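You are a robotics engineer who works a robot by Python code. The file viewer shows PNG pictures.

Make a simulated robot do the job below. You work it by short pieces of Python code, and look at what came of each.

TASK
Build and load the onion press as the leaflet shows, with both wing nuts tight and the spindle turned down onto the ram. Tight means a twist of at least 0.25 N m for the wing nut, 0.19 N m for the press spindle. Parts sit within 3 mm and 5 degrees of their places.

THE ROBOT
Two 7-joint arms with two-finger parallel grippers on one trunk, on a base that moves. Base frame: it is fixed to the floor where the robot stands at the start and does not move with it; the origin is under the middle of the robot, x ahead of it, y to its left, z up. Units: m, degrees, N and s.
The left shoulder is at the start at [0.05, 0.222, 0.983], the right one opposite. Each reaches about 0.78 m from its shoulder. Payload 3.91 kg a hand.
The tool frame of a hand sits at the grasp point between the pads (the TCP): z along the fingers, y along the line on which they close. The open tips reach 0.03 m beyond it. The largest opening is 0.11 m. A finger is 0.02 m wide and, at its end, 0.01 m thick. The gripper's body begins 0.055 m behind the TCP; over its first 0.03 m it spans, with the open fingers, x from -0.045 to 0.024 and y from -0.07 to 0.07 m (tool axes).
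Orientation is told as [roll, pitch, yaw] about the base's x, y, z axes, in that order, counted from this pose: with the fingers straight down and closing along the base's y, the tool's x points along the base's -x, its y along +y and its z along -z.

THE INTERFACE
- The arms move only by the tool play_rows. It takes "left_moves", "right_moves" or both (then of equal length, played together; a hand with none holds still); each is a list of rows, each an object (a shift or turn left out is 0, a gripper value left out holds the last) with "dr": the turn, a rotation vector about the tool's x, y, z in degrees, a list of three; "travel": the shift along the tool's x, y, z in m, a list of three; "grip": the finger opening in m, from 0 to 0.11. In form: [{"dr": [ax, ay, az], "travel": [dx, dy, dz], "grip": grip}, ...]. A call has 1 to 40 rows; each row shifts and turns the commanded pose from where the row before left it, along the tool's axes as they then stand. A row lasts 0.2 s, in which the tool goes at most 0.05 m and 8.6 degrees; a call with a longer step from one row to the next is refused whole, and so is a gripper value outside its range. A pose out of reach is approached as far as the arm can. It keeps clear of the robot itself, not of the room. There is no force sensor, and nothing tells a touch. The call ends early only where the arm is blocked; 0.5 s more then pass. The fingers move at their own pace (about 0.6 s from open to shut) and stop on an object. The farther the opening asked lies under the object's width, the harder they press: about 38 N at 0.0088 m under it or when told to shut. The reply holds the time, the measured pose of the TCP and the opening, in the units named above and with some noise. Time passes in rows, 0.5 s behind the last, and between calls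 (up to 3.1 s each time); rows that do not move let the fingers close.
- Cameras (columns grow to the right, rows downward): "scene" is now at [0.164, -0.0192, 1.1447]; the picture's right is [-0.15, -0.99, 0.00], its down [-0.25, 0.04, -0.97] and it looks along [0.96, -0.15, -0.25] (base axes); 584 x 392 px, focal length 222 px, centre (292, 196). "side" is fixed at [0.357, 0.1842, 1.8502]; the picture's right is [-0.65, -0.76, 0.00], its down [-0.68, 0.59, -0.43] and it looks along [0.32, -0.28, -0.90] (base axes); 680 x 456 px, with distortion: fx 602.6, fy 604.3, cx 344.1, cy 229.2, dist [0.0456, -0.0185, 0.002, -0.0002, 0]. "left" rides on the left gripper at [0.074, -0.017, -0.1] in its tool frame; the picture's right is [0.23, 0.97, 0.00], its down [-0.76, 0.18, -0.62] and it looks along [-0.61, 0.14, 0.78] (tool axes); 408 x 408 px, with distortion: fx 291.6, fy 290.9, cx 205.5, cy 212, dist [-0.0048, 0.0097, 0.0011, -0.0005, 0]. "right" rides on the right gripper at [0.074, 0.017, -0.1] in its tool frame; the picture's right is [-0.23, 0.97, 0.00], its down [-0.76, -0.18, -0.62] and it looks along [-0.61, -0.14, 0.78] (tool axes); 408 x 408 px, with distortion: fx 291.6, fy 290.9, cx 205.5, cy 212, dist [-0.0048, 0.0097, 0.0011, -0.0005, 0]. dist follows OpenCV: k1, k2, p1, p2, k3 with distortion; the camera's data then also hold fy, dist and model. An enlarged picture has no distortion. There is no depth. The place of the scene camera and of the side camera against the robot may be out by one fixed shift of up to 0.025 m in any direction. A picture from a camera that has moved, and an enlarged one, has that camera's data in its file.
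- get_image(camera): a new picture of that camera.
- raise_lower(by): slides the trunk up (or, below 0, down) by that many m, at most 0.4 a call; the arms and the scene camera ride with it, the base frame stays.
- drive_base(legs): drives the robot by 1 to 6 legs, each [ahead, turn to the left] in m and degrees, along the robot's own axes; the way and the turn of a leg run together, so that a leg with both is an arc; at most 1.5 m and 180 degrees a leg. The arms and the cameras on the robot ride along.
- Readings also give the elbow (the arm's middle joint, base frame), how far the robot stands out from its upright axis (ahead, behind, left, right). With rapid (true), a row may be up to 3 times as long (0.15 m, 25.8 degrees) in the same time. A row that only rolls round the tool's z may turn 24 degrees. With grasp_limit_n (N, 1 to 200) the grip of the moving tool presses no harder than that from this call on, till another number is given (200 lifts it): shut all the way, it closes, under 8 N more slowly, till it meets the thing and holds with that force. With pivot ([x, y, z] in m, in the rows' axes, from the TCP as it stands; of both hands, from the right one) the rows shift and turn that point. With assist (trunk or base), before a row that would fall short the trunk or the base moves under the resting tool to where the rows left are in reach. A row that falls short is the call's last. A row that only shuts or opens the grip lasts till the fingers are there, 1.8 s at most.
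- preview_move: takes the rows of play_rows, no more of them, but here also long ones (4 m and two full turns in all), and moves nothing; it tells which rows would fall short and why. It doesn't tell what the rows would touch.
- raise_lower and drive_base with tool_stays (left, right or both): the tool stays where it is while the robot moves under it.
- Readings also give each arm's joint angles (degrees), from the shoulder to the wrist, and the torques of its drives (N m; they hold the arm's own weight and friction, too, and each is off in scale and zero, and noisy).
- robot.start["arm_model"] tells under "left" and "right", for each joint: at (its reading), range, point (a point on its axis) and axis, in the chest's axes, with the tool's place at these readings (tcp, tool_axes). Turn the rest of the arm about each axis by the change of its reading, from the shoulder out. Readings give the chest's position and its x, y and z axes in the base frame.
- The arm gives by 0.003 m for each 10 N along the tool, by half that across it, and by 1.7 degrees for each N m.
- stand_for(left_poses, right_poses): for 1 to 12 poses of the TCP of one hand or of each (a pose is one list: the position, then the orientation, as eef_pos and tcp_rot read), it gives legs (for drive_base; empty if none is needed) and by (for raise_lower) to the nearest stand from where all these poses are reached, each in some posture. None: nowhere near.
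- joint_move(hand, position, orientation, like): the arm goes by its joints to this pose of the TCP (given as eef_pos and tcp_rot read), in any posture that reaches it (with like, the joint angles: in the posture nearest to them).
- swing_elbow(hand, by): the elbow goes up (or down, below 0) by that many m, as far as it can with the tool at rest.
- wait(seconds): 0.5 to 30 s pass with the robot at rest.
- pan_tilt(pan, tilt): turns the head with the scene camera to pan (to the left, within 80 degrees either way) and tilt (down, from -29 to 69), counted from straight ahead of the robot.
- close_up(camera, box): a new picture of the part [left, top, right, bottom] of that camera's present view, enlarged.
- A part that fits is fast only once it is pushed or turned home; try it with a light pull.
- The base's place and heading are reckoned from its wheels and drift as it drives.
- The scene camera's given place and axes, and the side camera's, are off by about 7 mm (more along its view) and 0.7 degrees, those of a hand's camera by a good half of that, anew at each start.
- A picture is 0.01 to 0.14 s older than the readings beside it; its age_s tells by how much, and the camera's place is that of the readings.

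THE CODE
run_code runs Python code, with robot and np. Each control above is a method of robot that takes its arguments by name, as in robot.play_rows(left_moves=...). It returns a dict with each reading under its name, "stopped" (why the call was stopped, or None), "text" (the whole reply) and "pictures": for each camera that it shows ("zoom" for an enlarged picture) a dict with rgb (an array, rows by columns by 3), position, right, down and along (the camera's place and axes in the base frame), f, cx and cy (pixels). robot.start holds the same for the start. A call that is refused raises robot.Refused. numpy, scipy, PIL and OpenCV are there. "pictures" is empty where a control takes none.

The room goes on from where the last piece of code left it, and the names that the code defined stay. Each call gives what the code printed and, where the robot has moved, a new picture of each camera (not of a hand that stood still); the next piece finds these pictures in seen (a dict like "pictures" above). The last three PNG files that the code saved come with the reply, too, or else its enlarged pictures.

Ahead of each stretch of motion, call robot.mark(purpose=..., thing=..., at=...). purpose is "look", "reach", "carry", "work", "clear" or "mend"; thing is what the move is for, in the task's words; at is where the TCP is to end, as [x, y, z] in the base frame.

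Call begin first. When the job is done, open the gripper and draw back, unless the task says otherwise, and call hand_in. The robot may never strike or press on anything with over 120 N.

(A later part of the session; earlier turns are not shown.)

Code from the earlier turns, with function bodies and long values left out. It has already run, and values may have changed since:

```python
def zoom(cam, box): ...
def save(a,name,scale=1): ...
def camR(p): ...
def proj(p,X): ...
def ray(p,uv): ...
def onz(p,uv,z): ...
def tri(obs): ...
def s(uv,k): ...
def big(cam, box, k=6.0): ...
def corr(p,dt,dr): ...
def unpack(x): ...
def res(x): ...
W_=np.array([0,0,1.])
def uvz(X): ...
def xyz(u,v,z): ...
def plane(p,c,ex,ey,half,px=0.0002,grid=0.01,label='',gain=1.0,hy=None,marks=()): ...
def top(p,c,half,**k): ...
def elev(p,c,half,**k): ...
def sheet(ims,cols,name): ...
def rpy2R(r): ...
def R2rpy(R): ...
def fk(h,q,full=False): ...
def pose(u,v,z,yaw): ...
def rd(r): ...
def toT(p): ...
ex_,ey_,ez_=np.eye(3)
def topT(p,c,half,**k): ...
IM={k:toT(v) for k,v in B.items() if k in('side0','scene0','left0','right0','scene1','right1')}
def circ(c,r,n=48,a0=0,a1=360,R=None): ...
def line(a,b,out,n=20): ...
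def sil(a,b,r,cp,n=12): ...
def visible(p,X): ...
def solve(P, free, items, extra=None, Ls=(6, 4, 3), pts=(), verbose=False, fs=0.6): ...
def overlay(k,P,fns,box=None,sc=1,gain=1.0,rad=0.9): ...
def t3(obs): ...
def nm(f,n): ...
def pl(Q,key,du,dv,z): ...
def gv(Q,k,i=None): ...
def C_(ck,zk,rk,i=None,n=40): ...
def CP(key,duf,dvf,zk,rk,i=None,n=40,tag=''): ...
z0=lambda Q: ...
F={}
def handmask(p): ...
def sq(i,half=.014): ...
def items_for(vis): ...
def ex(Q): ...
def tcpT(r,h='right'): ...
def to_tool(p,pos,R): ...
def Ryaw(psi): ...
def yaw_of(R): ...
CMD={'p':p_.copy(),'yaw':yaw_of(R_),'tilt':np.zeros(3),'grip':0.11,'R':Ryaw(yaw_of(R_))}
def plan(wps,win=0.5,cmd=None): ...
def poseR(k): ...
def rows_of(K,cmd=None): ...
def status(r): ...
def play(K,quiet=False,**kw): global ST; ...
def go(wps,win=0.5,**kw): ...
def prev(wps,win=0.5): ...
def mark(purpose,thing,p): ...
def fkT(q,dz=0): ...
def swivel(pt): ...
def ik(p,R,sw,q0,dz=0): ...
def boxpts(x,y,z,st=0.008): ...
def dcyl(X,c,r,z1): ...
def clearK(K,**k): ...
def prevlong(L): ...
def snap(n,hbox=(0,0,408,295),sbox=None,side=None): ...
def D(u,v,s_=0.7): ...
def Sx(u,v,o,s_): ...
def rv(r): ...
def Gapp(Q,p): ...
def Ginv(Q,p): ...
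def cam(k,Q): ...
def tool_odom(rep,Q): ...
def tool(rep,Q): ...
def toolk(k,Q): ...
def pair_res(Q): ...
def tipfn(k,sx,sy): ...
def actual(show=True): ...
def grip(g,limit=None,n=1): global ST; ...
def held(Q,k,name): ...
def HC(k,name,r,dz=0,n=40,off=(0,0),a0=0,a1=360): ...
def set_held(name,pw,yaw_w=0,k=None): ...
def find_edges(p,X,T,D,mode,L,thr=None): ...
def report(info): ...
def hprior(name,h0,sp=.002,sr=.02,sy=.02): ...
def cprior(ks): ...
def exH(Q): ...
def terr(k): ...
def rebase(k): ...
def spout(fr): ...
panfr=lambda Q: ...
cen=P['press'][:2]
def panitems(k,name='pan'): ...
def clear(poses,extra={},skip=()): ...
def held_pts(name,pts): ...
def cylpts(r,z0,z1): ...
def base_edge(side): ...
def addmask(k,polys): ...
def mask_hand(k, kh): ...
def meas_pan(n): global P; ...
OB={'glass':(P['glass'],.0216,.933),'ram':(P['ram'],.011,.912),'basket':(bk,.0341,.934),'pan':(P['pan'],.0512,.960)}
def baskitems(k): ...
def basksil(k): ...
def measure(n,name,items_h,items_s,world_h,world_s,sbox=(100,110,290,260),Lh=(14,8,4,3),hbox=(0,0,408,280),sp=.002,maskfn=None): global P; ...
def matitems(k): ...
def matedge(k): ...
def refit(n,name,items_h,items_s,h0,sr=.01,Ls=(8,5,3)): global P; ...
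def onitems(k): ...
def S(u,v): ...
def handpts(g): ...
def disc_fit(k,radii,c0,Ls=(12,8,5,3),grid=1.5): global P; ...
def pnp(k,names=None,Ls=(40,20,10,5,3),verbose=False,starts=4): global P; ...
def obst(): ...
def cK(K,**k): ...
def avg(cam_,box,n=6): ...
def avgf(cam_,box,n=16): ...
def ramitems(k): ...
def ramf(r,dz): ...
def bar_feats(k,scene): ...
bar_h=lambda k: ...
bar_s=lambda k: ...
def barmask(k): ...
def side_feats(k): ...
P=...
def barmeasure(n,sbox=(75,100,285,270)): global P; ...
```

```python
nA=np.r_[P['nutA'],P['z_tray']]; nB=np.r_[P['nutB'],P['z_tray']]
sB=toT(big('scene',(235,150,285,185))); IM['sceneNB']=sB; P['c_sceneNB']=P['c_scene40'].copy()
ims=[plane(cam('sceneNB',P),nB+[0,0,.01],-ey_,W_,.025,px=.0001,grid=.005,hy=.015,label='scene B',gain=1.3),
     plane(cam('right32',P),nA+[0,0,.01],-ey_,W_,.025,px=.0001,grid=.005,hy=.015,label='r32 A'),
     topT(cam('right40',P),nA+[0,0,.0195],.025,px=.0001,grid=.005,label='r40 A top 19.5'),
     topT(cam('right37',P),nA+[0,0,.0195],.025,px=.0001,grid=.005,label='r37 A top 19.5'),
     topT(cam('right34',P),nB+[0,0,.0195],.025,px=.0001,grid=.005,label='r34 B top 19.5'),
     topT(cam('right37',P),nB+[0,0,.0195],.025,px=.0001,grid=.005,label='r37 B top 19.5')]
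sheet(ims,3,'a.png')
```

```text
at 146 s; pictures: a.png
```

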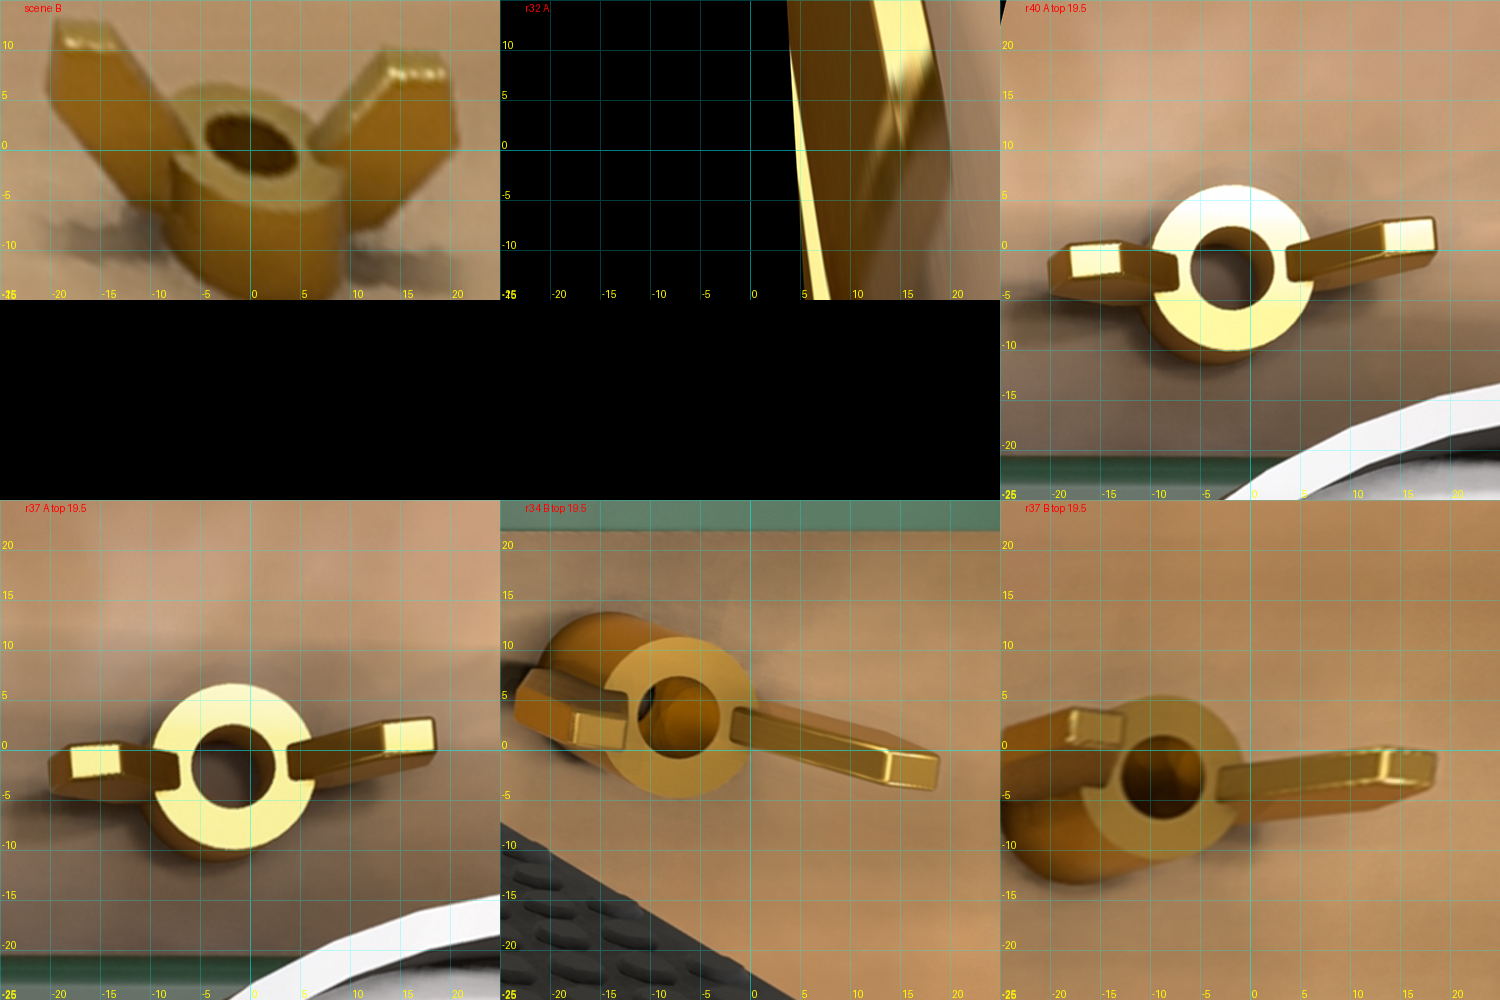

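```python
rebase('right40'); HELD=None
sL=pl(P,'press',0,P['half'],1.0535); sR=pl(P,'press',0,-P['half'],1.0535); print(sL,sR)
for i,v_ in enumerate(np.linspace(-.08,.08,17)): OB['bar%d'%i]=(pl(P,'press',0,v_,0)[:2],.0165,1.0458)
wp=[dict(z=1.095,v=.1,grip=.046),dict(p=[.74,-.16,1.095],v=.2),dict(p=np.r_[P['nutB'],1.02],yaw=-97.5,grip=.036),dict(z=.935,v=.12),dict(z=.9035)]
CMD['grip']=.046
print({k:v for k,v in cK(plan(wp)).items() if not k.startswith('bar')}); CMD['grip']=0.; prev(wp)
```

```text
[0.6729 0.0372 1.0535] [ 0.672  -0.1192  1.0535]
{'postR': 35, 'studR': 12, 'basket': 31, 'knob': 18}
16 rows; every row is in reach
at 146 s; pictures: scene, side
```

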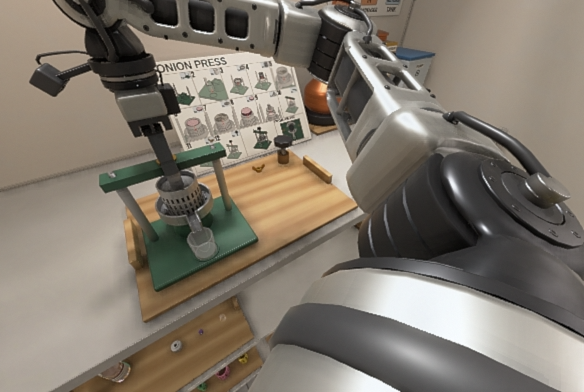

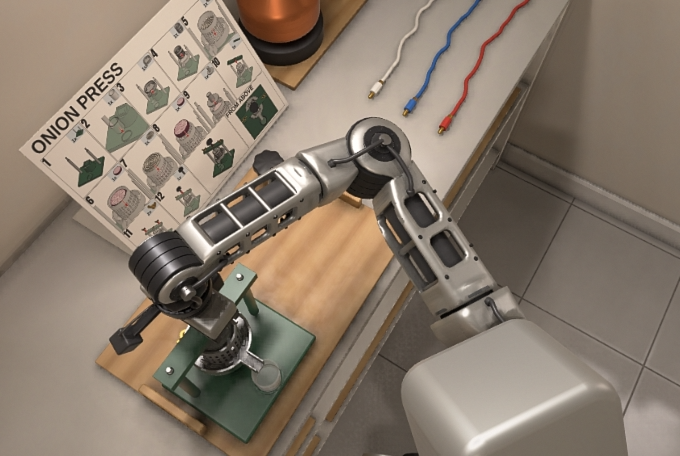

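```python
for s_,nm_ in((sR,'R'),(sL,'L'),(np.r_[cen[:2],0],'C')):
    p_=np.r_[s_[:2],1.085 if nm_!='C' else 1.12]
    print(nm_,'ccw'); prevlong([(CMD['p']+[0,0,.03],-90),(p_,-90)]+[(p_,y) for y in np.arange(-70,91,10)])
    print(nm_,'cw'); prevlong([(CMD['p']+[0,0,.03],-90),(p_,-90)]+[(p_,y) for y in np.arange(-110,-321,-10)])
```

```text
R ccw
right hand would fall short: row 17, 18, 19 (row 17: joint 6, 7 at its end (1 is at the shoulder); short by 0.003 m and 10.0 degrees; another posture of the arm reaches the last pose; with assist the robot looks for a place from which the rows are in reach)
R cw
right hand would fall short: row 23, 24 (row 23: joint 3, 7 at its end (1 is at the shoulder); short by 0.003 m and 12.0 degrees; another posture of the arm reaches the last pose; with assist the robot looks for a place from which the rows are in reach)
L ccw
right hand would fall short: row 18, 19 (row 18: joint 6, 7 at its end (1 is at the shoulder); short by 0.003 m and 8.0 degrees; another posture of the arm reaches the last pose; with assist the robot looks for a place from which the rows are in reach)
L cw
right hand would fall short: row 22, 23, 24 (row 22: joint 3, 7 at its end (1 is at the shoulder); short by 0.001 m and 4.0 degrees; another posture of the arm reaches the last pose; with assist the robot looks for a place from which the rows are in reach)
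C ccw
right hand would fall short: row 17, 18, 19 (row 17: joint 6, 7 at its end (1 is at the shoulder); short by 0.002 m and 3.0 degrees; another posture of the arm reaches the last pose; with assist the robot looks for a place from which the rows are in reach)
C cw
right hand would fall short: row 23, 24 (row 23: joint 3, 7 at its end (1 is at the shoulder); short by 0.002 m and 12.0 degrees; another posture of the arm reaches the last pose; with assist the robot looks for a place from which the rows are in reach)
at 146 s; pictures: scene, side
```

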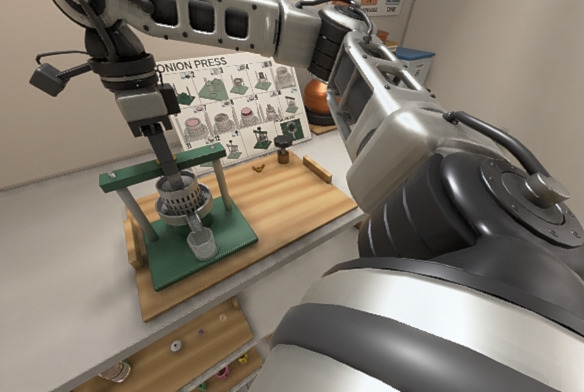

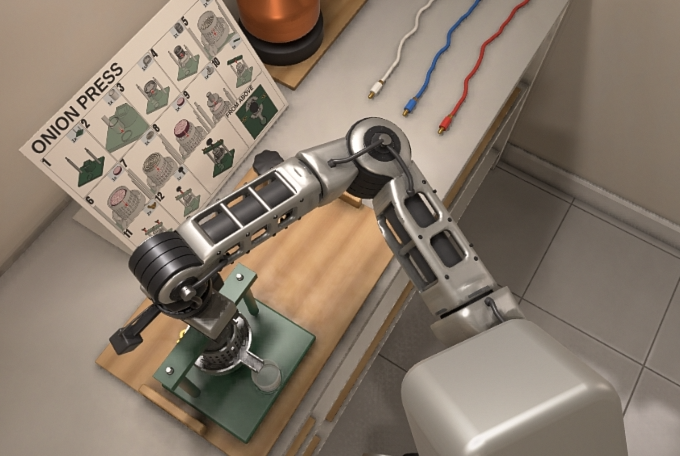

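```python
mark('clear','crossbar',np.r_[CMD['p'][:2],1.095])
grip(.046,limit=200)
go([dict(z=1.095,v=.1)],win=.2)
snap(41,hbox=(0,0,408,280),sbox=(75,100,285,270),side=(120,230,330,420))
mark('reach','wing nut',np.r_[P['nutB'],.9035])
wp=[dict(p=[.74,-.15,1.098],v=.2),dict(p=np.r_[P['nutB'],1.02],yaw=-97.5,grip=.036),dict(z=.935,v=.12)]
print({k:v for k,v in cK(plan(wp)).items() if not k.startswith('bar')}); go(wp)
snap(42,hbox=(0,0,408,295),sbox=(75,100,310,270),side=(120,170,330,420))
save(IM['right42']['rgb'][::2,::2],'a.png')
```

```text
t 146.2 stop None | tcp [ 673.1  -39.8 1061.6] rpy [ -0.1   0.2 -90.5] | cmd [ 672.   -40.7 1062.9] -90.5 | open 0.0458 
   q [108.9, 53.5, -92.5, 101.0, -76.2, 100.1, -17.0] tau [11.28, -2.1, 6.27, -1.26, 0.05, 0.09, -0.04] chest z 1.1347
t 147.3 stop None | tcp [ 673.1  -39.4 1095.1] rpy [ -0.1   0.2 -90.5] | cmd [ 672.   -40.7 1095. ] -90.5 | open 0.0458 
   q [111.8, 52.1, -90.5, 98.3, -73.8, 104.3, -17.3] tau [11.06, -2.37, 6.19, -1.45, 0.02, 0.11, -0.05] chest z 1.1347
{'postR': 36, 'studR': 13}
t 150.3 stop None | tcp [ 787.5 -254.9  934.9] rpy [ -0.1   0.  -97.9] | cmd [ 786.5 -255.   935. ] -97.5 | open 0.0359 
   q [94.0, 71.4, -98.5, 76.4, -87.6, 85.9, -53.4] tau [9.89, -0.82, 6.35, 0.07, -0.04, 0.11, -0.05] chest z 1.1391
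at 150 s; pictures: scene, right, side, a.png
```

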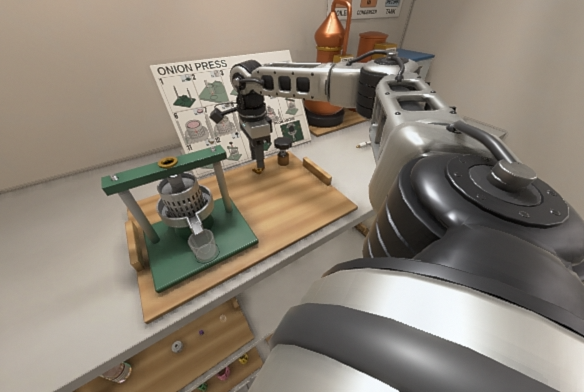

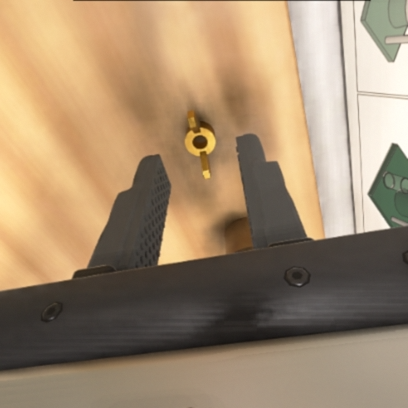

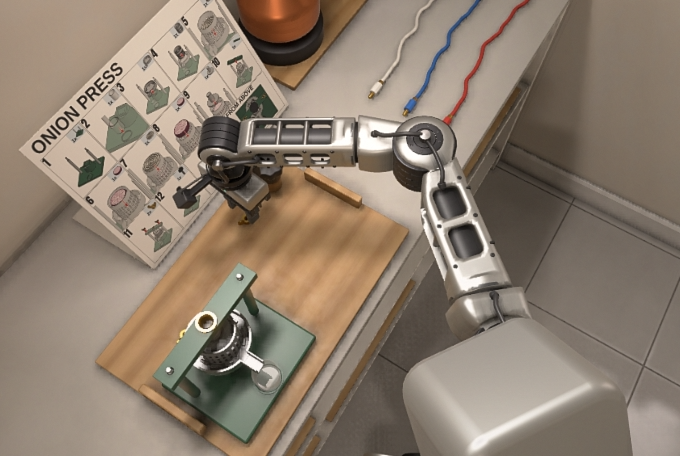

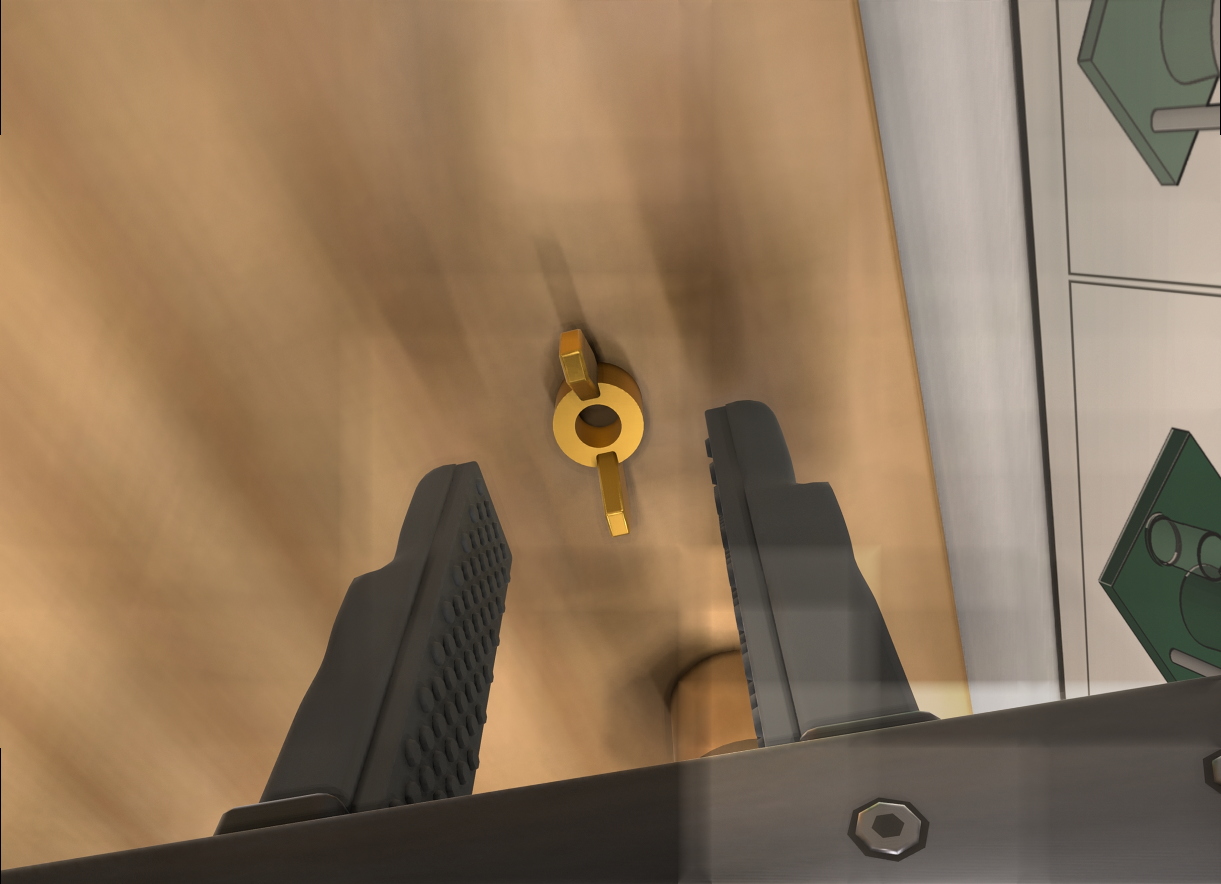

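```python
P['bar0']=P['bar'].copy(); zb_=P['z_bush']-P['z_bar']
P['bar']=np.array([.672,-.0412,np.radians(-.5)]); P['z_bar']=1.0457; P['z_bush']=1.0457+zb_
WS0=['postL','postR','base','pan','basket']
for k in('scene42','side42','scene41','side41'):
    mask_hand(k,'right'+k[-2:]); m0=IM[k]['mask'].copy()
    addmask(k,[proj(cam(k,P),np.array([[.672+x,-.041+y,z] for x in(-.018,.018) for y in(-.098,.098) for z in(1.028,1.052)]))])
    pnp(k,WS0); IM[k]['mask']=m0
k='right41'; mask_hand(k,k); m0=IM[k]['mask'].copy(); addmask(k,[proj(cam(k,P),np.array([[.672+x,-.041+y,z] for x in(-.018,.018) for y in(-.098,.098) for z in(1.028,1.052)]))])
pnp(k,['basket','pan','base','nutA','nutB']); IM[k]['mask']=m0
F['bar_nh']=[f for f in F['bar'] if 'hole' not in f[0].nm]
def frontlow(Q,cp): return line(pl(Q,'bar',-Q['w_bar'],-Q['l_bar'],Q['z_bar']-.016),pl(Q,'bar',-Q['w_bar'],Q['l_bar'],Q['z_bar']-.016),[0,0,-1],40)
F['barlow']=[(nm(frontlow,'barlow'),'e',.7)]
its=items_for({k:['bar_nh'] for k in('scene42','side42','right41')})+items_for({'scene42':['barlow']})
P,info=solve(P,['bar','z_bar','z_bush'],its,None,Ls=(6,4,3),verbose=True); print(P['bar']*[1000,1000,57.3],P['z_bar'],P['z_bush'])
al=[f[0] for n_ in WS0+['bar_nh','barlow','postLtop','postRtop'] for f in F[n_]]
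save(overlay('scene42',P,al,box=(0,200,1000,700),sc=1.4,gain=1.3),'a.png'); save(overlay('right41',P,al,sc=.5),'b.png')
```

```text
scene42 345 med|r| 0.13 inl 0.97
  side42 212 med|r| 0.17 inl 0.98
  scene41 348 med|r| 0.12 inl 0.95
  side41 174 med|r| 0.17 inl 0.98
  right41 177 med|r| 0.19 inl 0.98
right41 tool [ 670.96  -41.09 1094.85] minus cmd [-1.02 -0.36 -0.15] rot [-0.23  0.03  0.42]
scene42 bar:r_bush0 26 inl 1.00 med 0.00
scene42 bar:r_bush1 20 inl 1.00 med -0.15
scene42 barside 26 inl 0.92 med 0.24
scene42 barside 30 inl 1.00 med -0.39
scene42 barend 8 inl 1.00 med -0.19
scene42 barend 8 inl 1.00 med -0.04
side42 bar:r_bush0 30 inl 1.00 med -0.11
side42 bar:r_bush1 28 inl 0.96 med 0.01
side42 barside 30 inl 0.67 med 0.05
side42 barside 30 inl 0.60 med 0.98
side42 barend 8 inl 0.00 med 1.39
side42 barend 8 inl 0.00 med 1.38
right41 bar:r_bush0 30 inl 1.00 med -0.59
right41 bar:r_bush1 29 inl 0.97 med 0.25
right41 barside 22 inl 0.18 med -1.48
right41 barside 23 inl 0.96 med -0.11
scene42 barlow 40 inl 0.05 med 1.33
[672.1034 -41.4297  -0.4662] 1.0457611110245086 1.049947526506342
at 150 s; pictures: a.png, b.png
```

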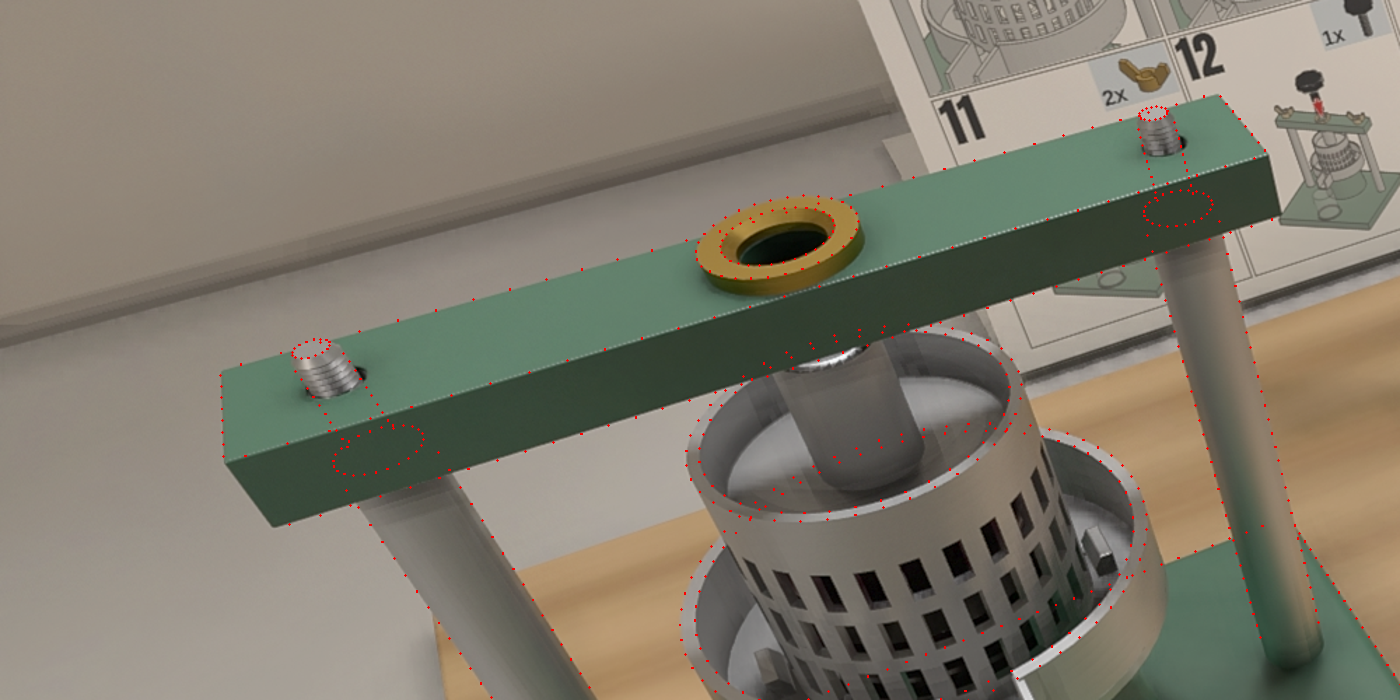

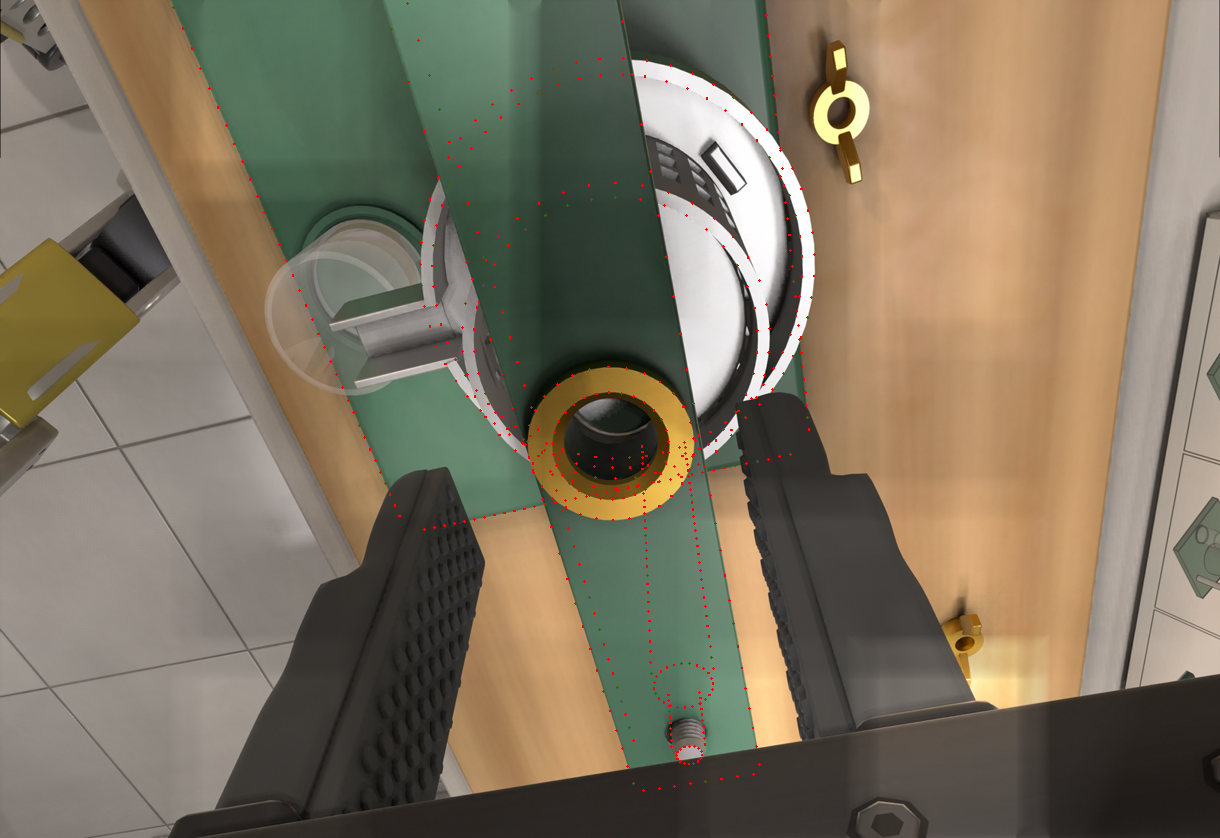

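```python
P['nd']=np.array([.0042,.0085,.01045,.0193,.0019,.0131,.0183])  # bore r, hub r, hub h, top z, half thick, top x0, x1
def nutfeats(pose,side=False,wings=True):
    def C(i,a0,a1,n):
        def f(Q,cp):
            c,R=pose(Q); return circ(c+R@[0,0,Q['nd'][2]],Q['nd'][i],n,a0,a1,R=R)
        return nm(f,'nut c%d'%i)
    def Wg(sx,sy):
        def f(Q,cp):
            c,R=pose(Q); d=Q['nd']; return line(c+R@[sx*(d[5]+.0005),sy*d[4],d[3]],c+R@[sx*(d[6]-.0005),sy*d[4],d[3]],R@[0,sy,0],8)
        return nm(f,'wing %d %d'%(sx,sy))
    def We(sx):
        def f(Q,cp):
            c,R=pose(Q); d=Q['nd']; return line(c+R@[sx*d[6],-d[4]*.7,d[3]],c+R@[sx*d[6],d[4]*.7,d[3]],R@[sx,0,0],5)
        return nm(f,'wing end %d'%sx)
    its=[(C(0,0,360,30),'+',1),(C(1,25,155,16),'e',1),(C(1,205,335,16),'e',1)]
    if wings: its+=[(Wg(a,b),'e',.5) for a in(1,-1) for b in(1,-1)]+[(We(a),'e',.5) for a in(1,-1)]
    return its
def wpose(name): return lambda Q:(Q[name][:3],rv([Q[name][3],Q[name][4],0])@rv([0,0,Q[name][5]]))
P['NA']=np.r_[P['nutA'],P['z_tray'],0,0,np.radians(94.75)]; P['NB']=np.r_[P['nutB'],P['z_tray'],0,0,np.radians(82.5)]
k='right42'; mask_hand(k,k)
for k in['right37','right38','right39','right40','right41']: mask_hand(k,k)
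A0=P['NA'].copy(); nd0=P['nd'].copy()
its=[(k,f,m,w) for k in['right37','right38','right39','right40','right41'] for f,m,w in nutfeats(wpose('NA'))]
P,info=solve(P,['NA','nd'],its,lambda Q:[(Q['NA']-A0)[2:5]/1e-5,(Q['nd']-nd0)/[.001,.001,.0003,.0005,.001,1e-5,.001]],Ls=(5,3)); report(info); print(P['NA']*1000,P['nd']*1000)
F['NB']=nutfeats(wpose('NB')); F['NA']=nutfeats(wpose('NA'))
pnp('right42',['NB'],verbose=True)
k='right42'; B0=P['NB'].copy()
P,info=solve(P,['NB'],[(k,f,m,w) for f,m,w in F['NB']],lambda Q:[(Q['NB']-B0)[2:5]/1e-5],Ls=(5,3)); report(info); print(P['NB']*1000,np.degrees(P['NB'][5]))
sheet([overlay(k,P,[f[0] for f in F['NB']],box=(1000,600,1400,1120),sc=1.5),overlay('right41',P,[f[0] for f in F['NA']],box=(1550,50,1800,400),sc=2.2)],2,'a.png')
```

```text
right37 104 med|r| 0.21 inl 1.00
  right38 104 med|r| 0.15 inl 1.00
  right39 104 med|r| 0.13 inl 1.00
  right40 104 med|r| 0.13 inl 1.00
  right41 104 med|r| 0.10 inl 1.00
[ 747.283   -28.1996  871.1872   -0.        0.     1645.9338] [ 4.3398  8.5425 10.2028 20.1634  1.5029 13.1    18.0852]
  right42 104 med|r| 0.35 inl 0.80
    nut c0 30 inl 1.00 med -0.38
    nut c1 16 inl 1.00 med 0.16
    nut c1 16 inl 1.00 med 0.08
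    wing 1 1 8 inl 0.62 med -0.42
    wing 1 -1 8 inl 0.00 med 2.78
    wing -1 1 8 inl 1.00 med 0.10
    wing -1 -1 8 inl 0.00 med -2.11
    wing end 1 5 inl 0.60 med -1.34
    wing end -1 5 inl 1.00 med -0.11
right42 tool [ 787.43 -255.72  934.88] minus cmd [ 0.94 -0.69 -0.12] rot [0.05 0.01 0.24]
  right42 104 med|r| 0.32 inl 0.88
[ 786.4864 -255.0283  871.1873   -0.       -0.     1453.5843] 83.28424542841864
at 150 s; pictures: a.png
```

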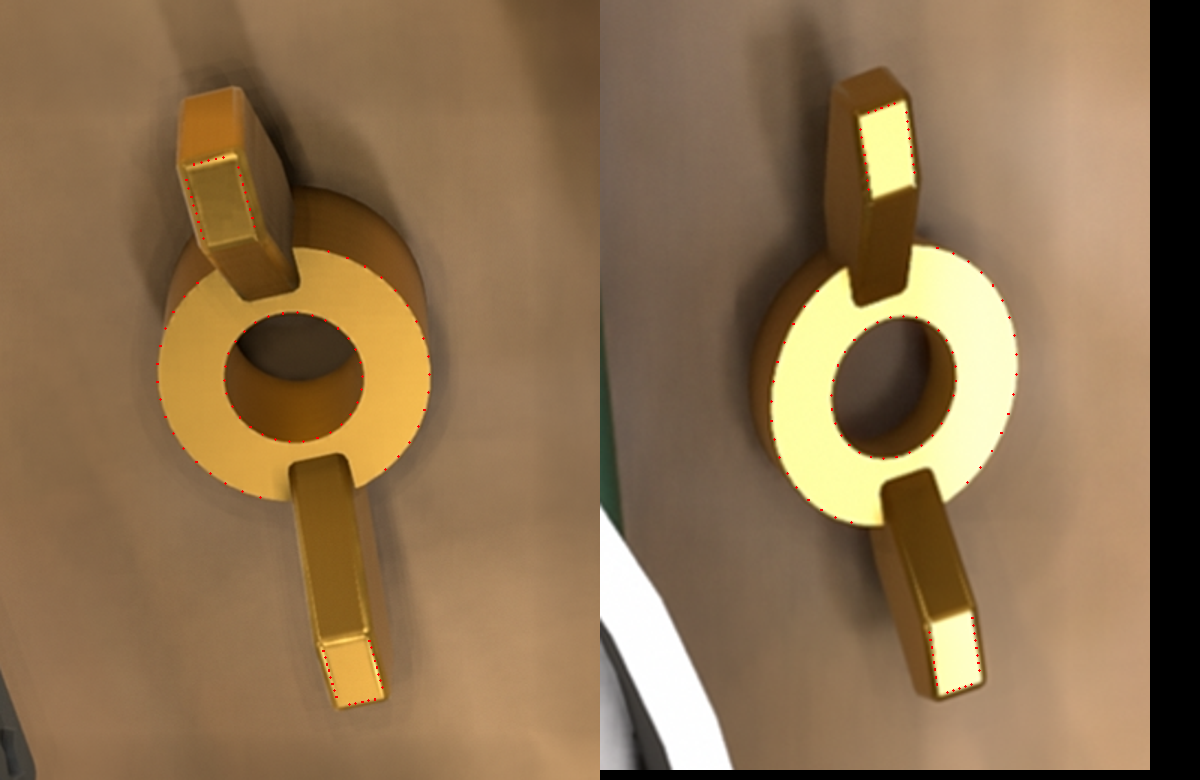

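```python
rebase('right42')
tg=np.r_[P['NB'][:2],.9035]; yw=np.degrees(P['NB'][5])-180
go([dict(p=np.r_[tg[:2],.922],yaw=yw,grip=.03,v=.06),dict(p=tg,v=.05)],win=.3)
snap(43,hbox=(100,60,300,260),sbox=(225,120,305,190))
pnp('right43',['NB'],verbose=True); k='right43'
p,R=toolk(k,P); print('nut in tool',R.T@(P['NB'][:3]-p)*1000)
P['c_scene43']=P['c_scene42'].copy()
sheet([overlay(k,P,[f[0] for f in F['NB']],sc=.6),overlay('scene43',P,[f[0] for f in F['NB']]+[p+handpts(.03)[:200]@R.T],sc=1.6)],2,'a.png')
```

```text
t 151.7 stop None | tcp [ 786.2 -254.6  902.9] rpy [ -0.1   0.  -97.2] | cmd [ 786.5 -255.   903.5] -96.7 | open 0.0297 
   q [90.2, 71.0, -99.2, 76.3, -87.7, 81.3, -53.7] tau [9.63, -0.13, 6.26, 0.26, -0.05, 0.03, -0.02] chest z 1.1391
  right43 100 med|r| 0.35 inl 0.87
    nut c0 30 inl 1.00 med -0.50
    nut c1 16 inl 1.00 med 0.14
    nut c1 16 inl 1.00 med 0.05
    wing 1 1 8 inl 1.00 med 0.70
    wing 1 -1 4 inl 0.50 med 0.81
    wing -1 1 8 inl 0.00 med -2.47
    wing -1 -1 8 inl 1.00 med 0.14
    wing end 1 5 inl 0.40 med 2.56
    wing end -1 5 inl 1.00 med 0.18
right43 tool [ 786.4  -254.64  903.42] minus cmd [-0.09  0.38 -0.08] rot [-0.03  0.07  0.  ]
nut in tool [-0.4097  0.1501 32.2308]
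at 152 s; pictures: scene, right, side, a.png
```

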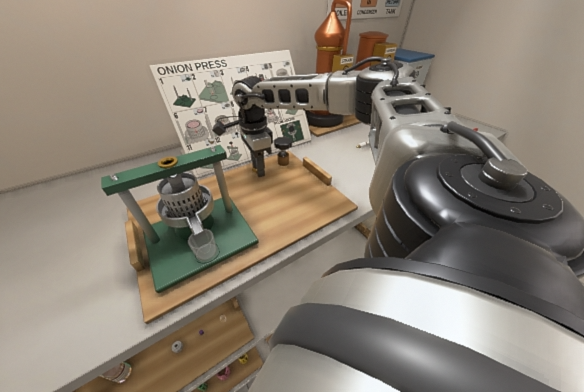

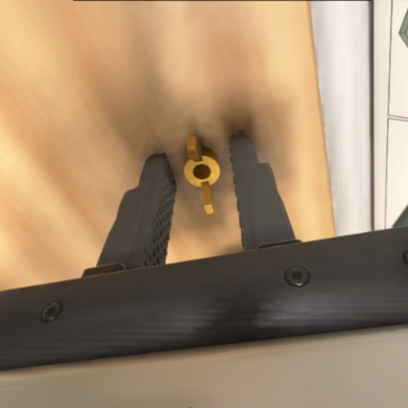

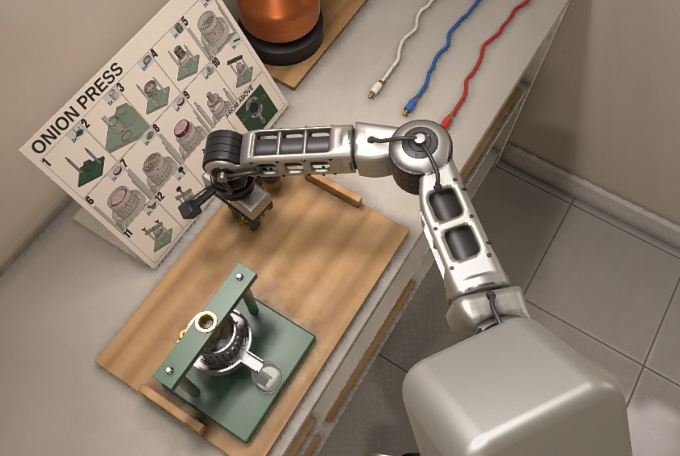

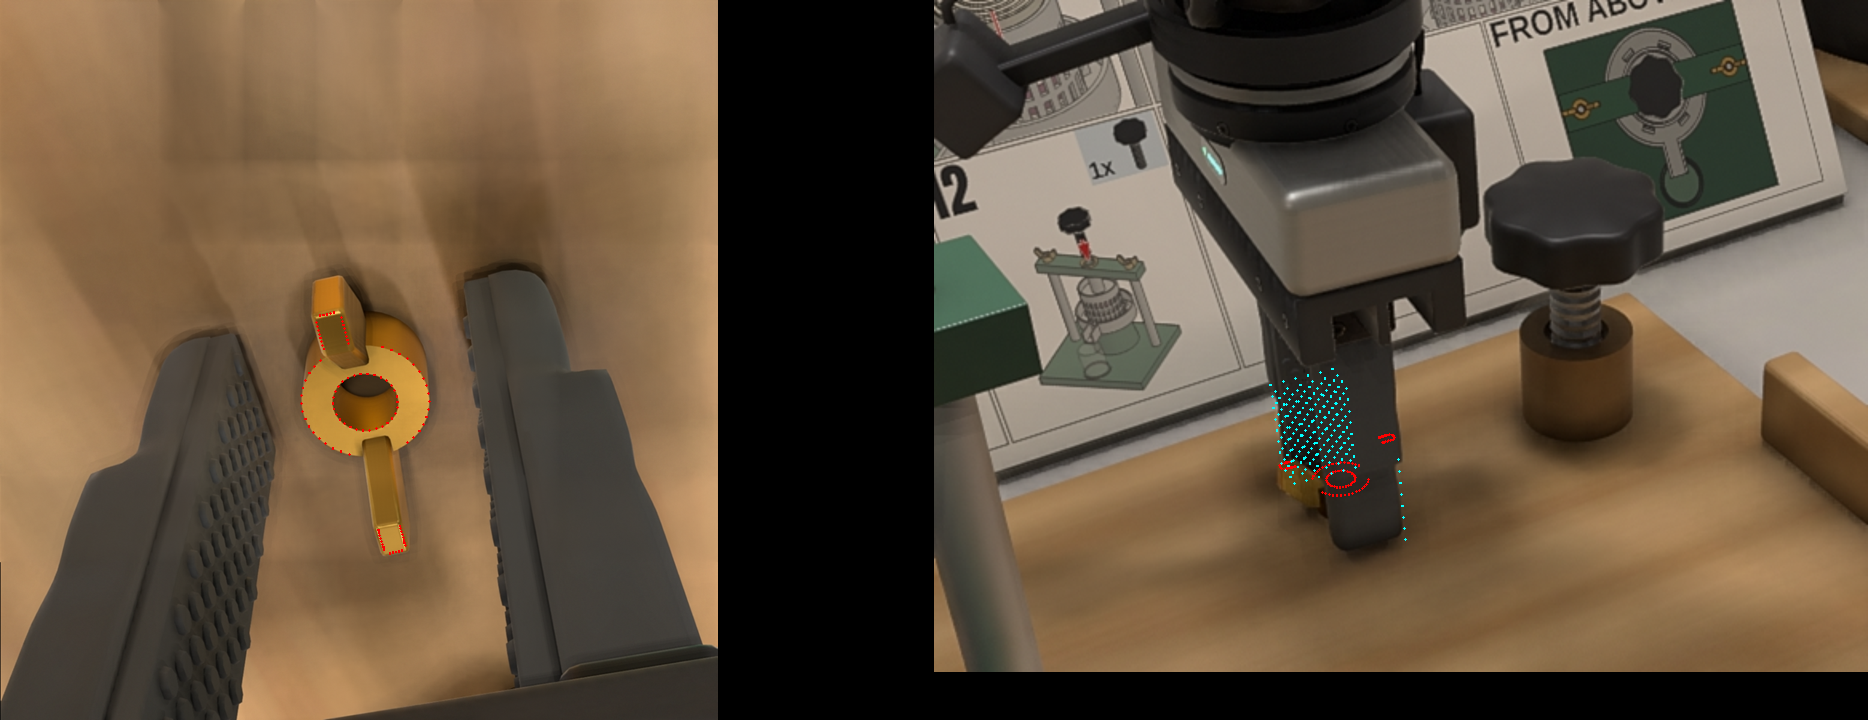

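```python
rebase('right43')
grip(0.0,limit=30)
mark('carry','wing nut',np.r_[sR[:2],1.0855])
go([dict(d=[-.002,.003,.03],v=.08)],win=.3)
snap(44,hbox=(120,80,290,250))
k='right44'; p,R=toolk('right43',P); P['h_nut']=np.r_[R.T@(P['NB'][:3]-p),0,0,P['NB'][5]-np.radians(yaw_of(R))]
def nut_h(k): return nutfeats(lambda Q:held(Q,k,'nut'))
h0=P['h_nut'].copy(); mask_hand(k,k)
P,info=solve(P,['h_nut'],[(k,f,m,w) for f,m,w in nut_h(k)],hprior('nut',h0,.002,.05,.05),Ls=(10,5,3)); report(info); print(P['h_nut'][:3]*1000,np.degrees(P['h_nut'][3:]))
save(overlay(k,P,[f[0] for f in nut_h(k)],sc=1),'a.png')
```

```text
t 152.7 stop None | tcp [ 786.3 -254.6  902.8] rpy [ -0.1   0.  -97.2] | cmd [ 786.4 -254.6  903.4] -96.7 | open 0.0156 
   q [90.2, 71.0, -99.2, 76.3, -87.7, 81.3, -53.7] tau [9.56, -0.16, 6.2, 0.03, -0.01, 0.02, -0.03] chest z 1.1391
t 154.0 stop None | tcp [ 784.4 -249.4  933.5] rpy [ -0.1   0.  -97.2] | cmd [ 784.4 -251.6  933.4] -96.7 | open 0.0156 
   q [93.2, 71.6, -97.4, 77.9, -88.0, 86.0, -52.6] tau [9.33, -1.16, 6.12, -0.19, -0.02, -0.02, -0.04] chest z 1.1391
  right44 75 med|r| 0.40 inl 0.96
[ 0.5176  0.1584 30.5832] [ -0.4034   0.9848 179.2871]
at 154 s; pictures: scene, right, side, a.png
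```

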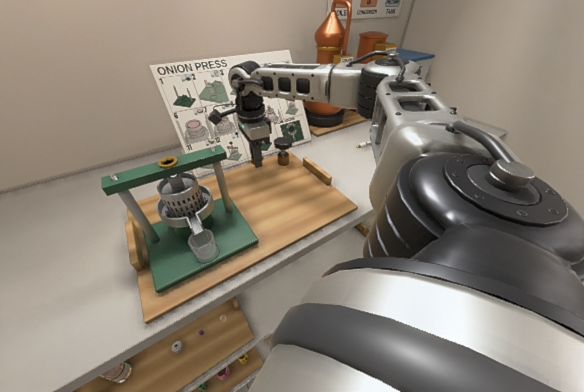

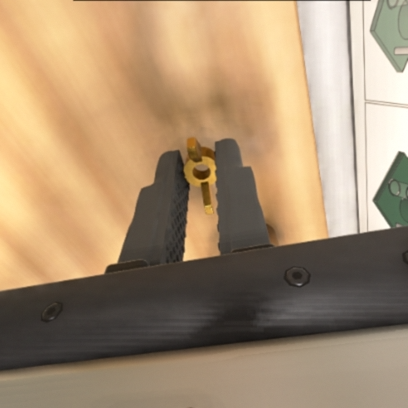

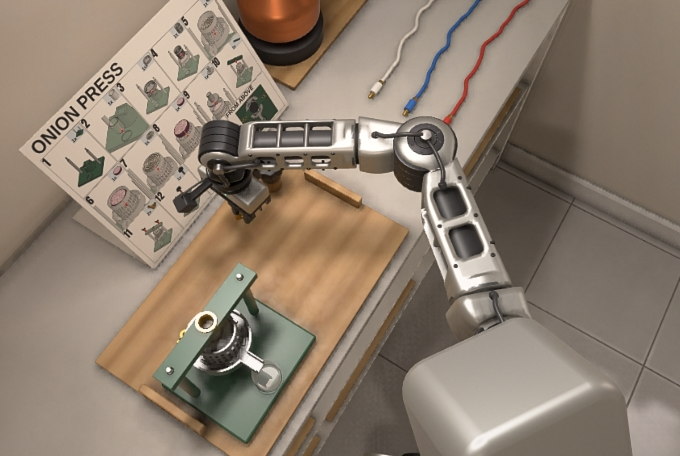

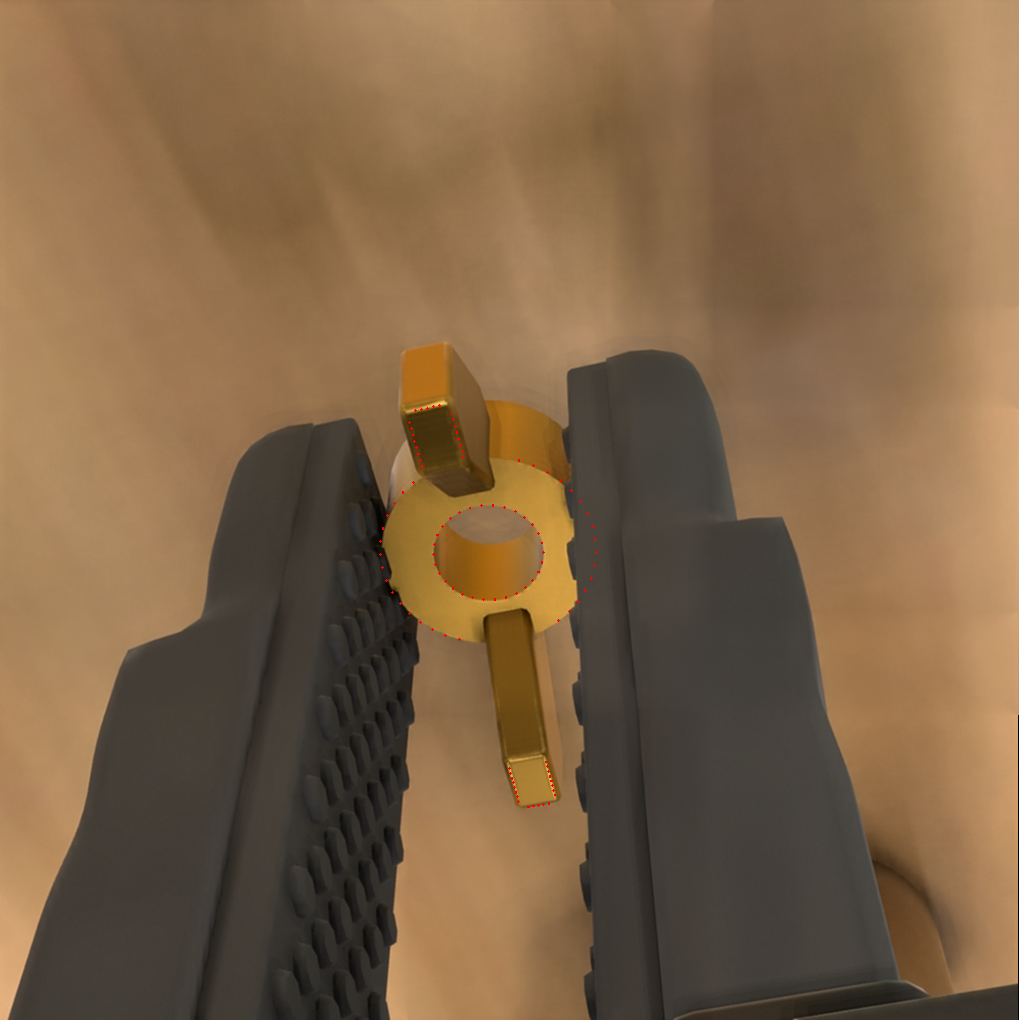

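```python
P['h_nut']=np.array([0,.00015,.0314,0,0,np.radians(179.3)])
NUTP=[[x,0,z] for x in np.linspace(-.019,.019,9) for z in(.013,.02)]+[[.0085*np.cos(a),.0085*np.sin(a),z] for a in np.linspace(0,6.28,13) for z in(0,.01)]
HELD=held_pts('nut',NUTP)
wp=[dict(p=[.765,-.225,1.03],yaw=-62,v=.15),dict(p=[.725,-.175,1.108],yaw=-15,v=.15),dict(p=np.r_[sR[:2],1.108],yaw=30,v=.15),dict(z=1.0915,yaw=45,v=.05)]
c_=cK(plan(wp)); print({k:v for k,v in c_.items() if 'bar' not in k},min(v for k,v in c_.items() if 'bar' in k)); prev(wp)
go(wp+[dict(t=.2)])
snap(45,hbox=(0,0,408,290),sbox=(75,100,285,270),side=(120,230,330,420))
save(IM['right45']['rgb'][::2,::2],'a.png'); save(IM['scene45']['rgb'],'b.png')
```

```text
{'postR': 32, 'studR': 9, 'held-postR': 31, 'held-studR': 8} 14
20 rows; every row is in reach
t 158.2 stop None | tcp [ 672.6 -117.  1091.1] rpy [ 0.2  0.2 44.5] | cmd [ 672.  -119.2 1091.5] 45.0 | open 0.0156 
   q [107.1, 64.9, -83.0, 103.4, -76.9, 110.0, -159.2] tau [9.12, -1.75, 5.96, -0.65, -0.07, 0.01, -0.03] chest z 1.1324
at 158 s; pictures: scene, right, side, a.png, b.png
```

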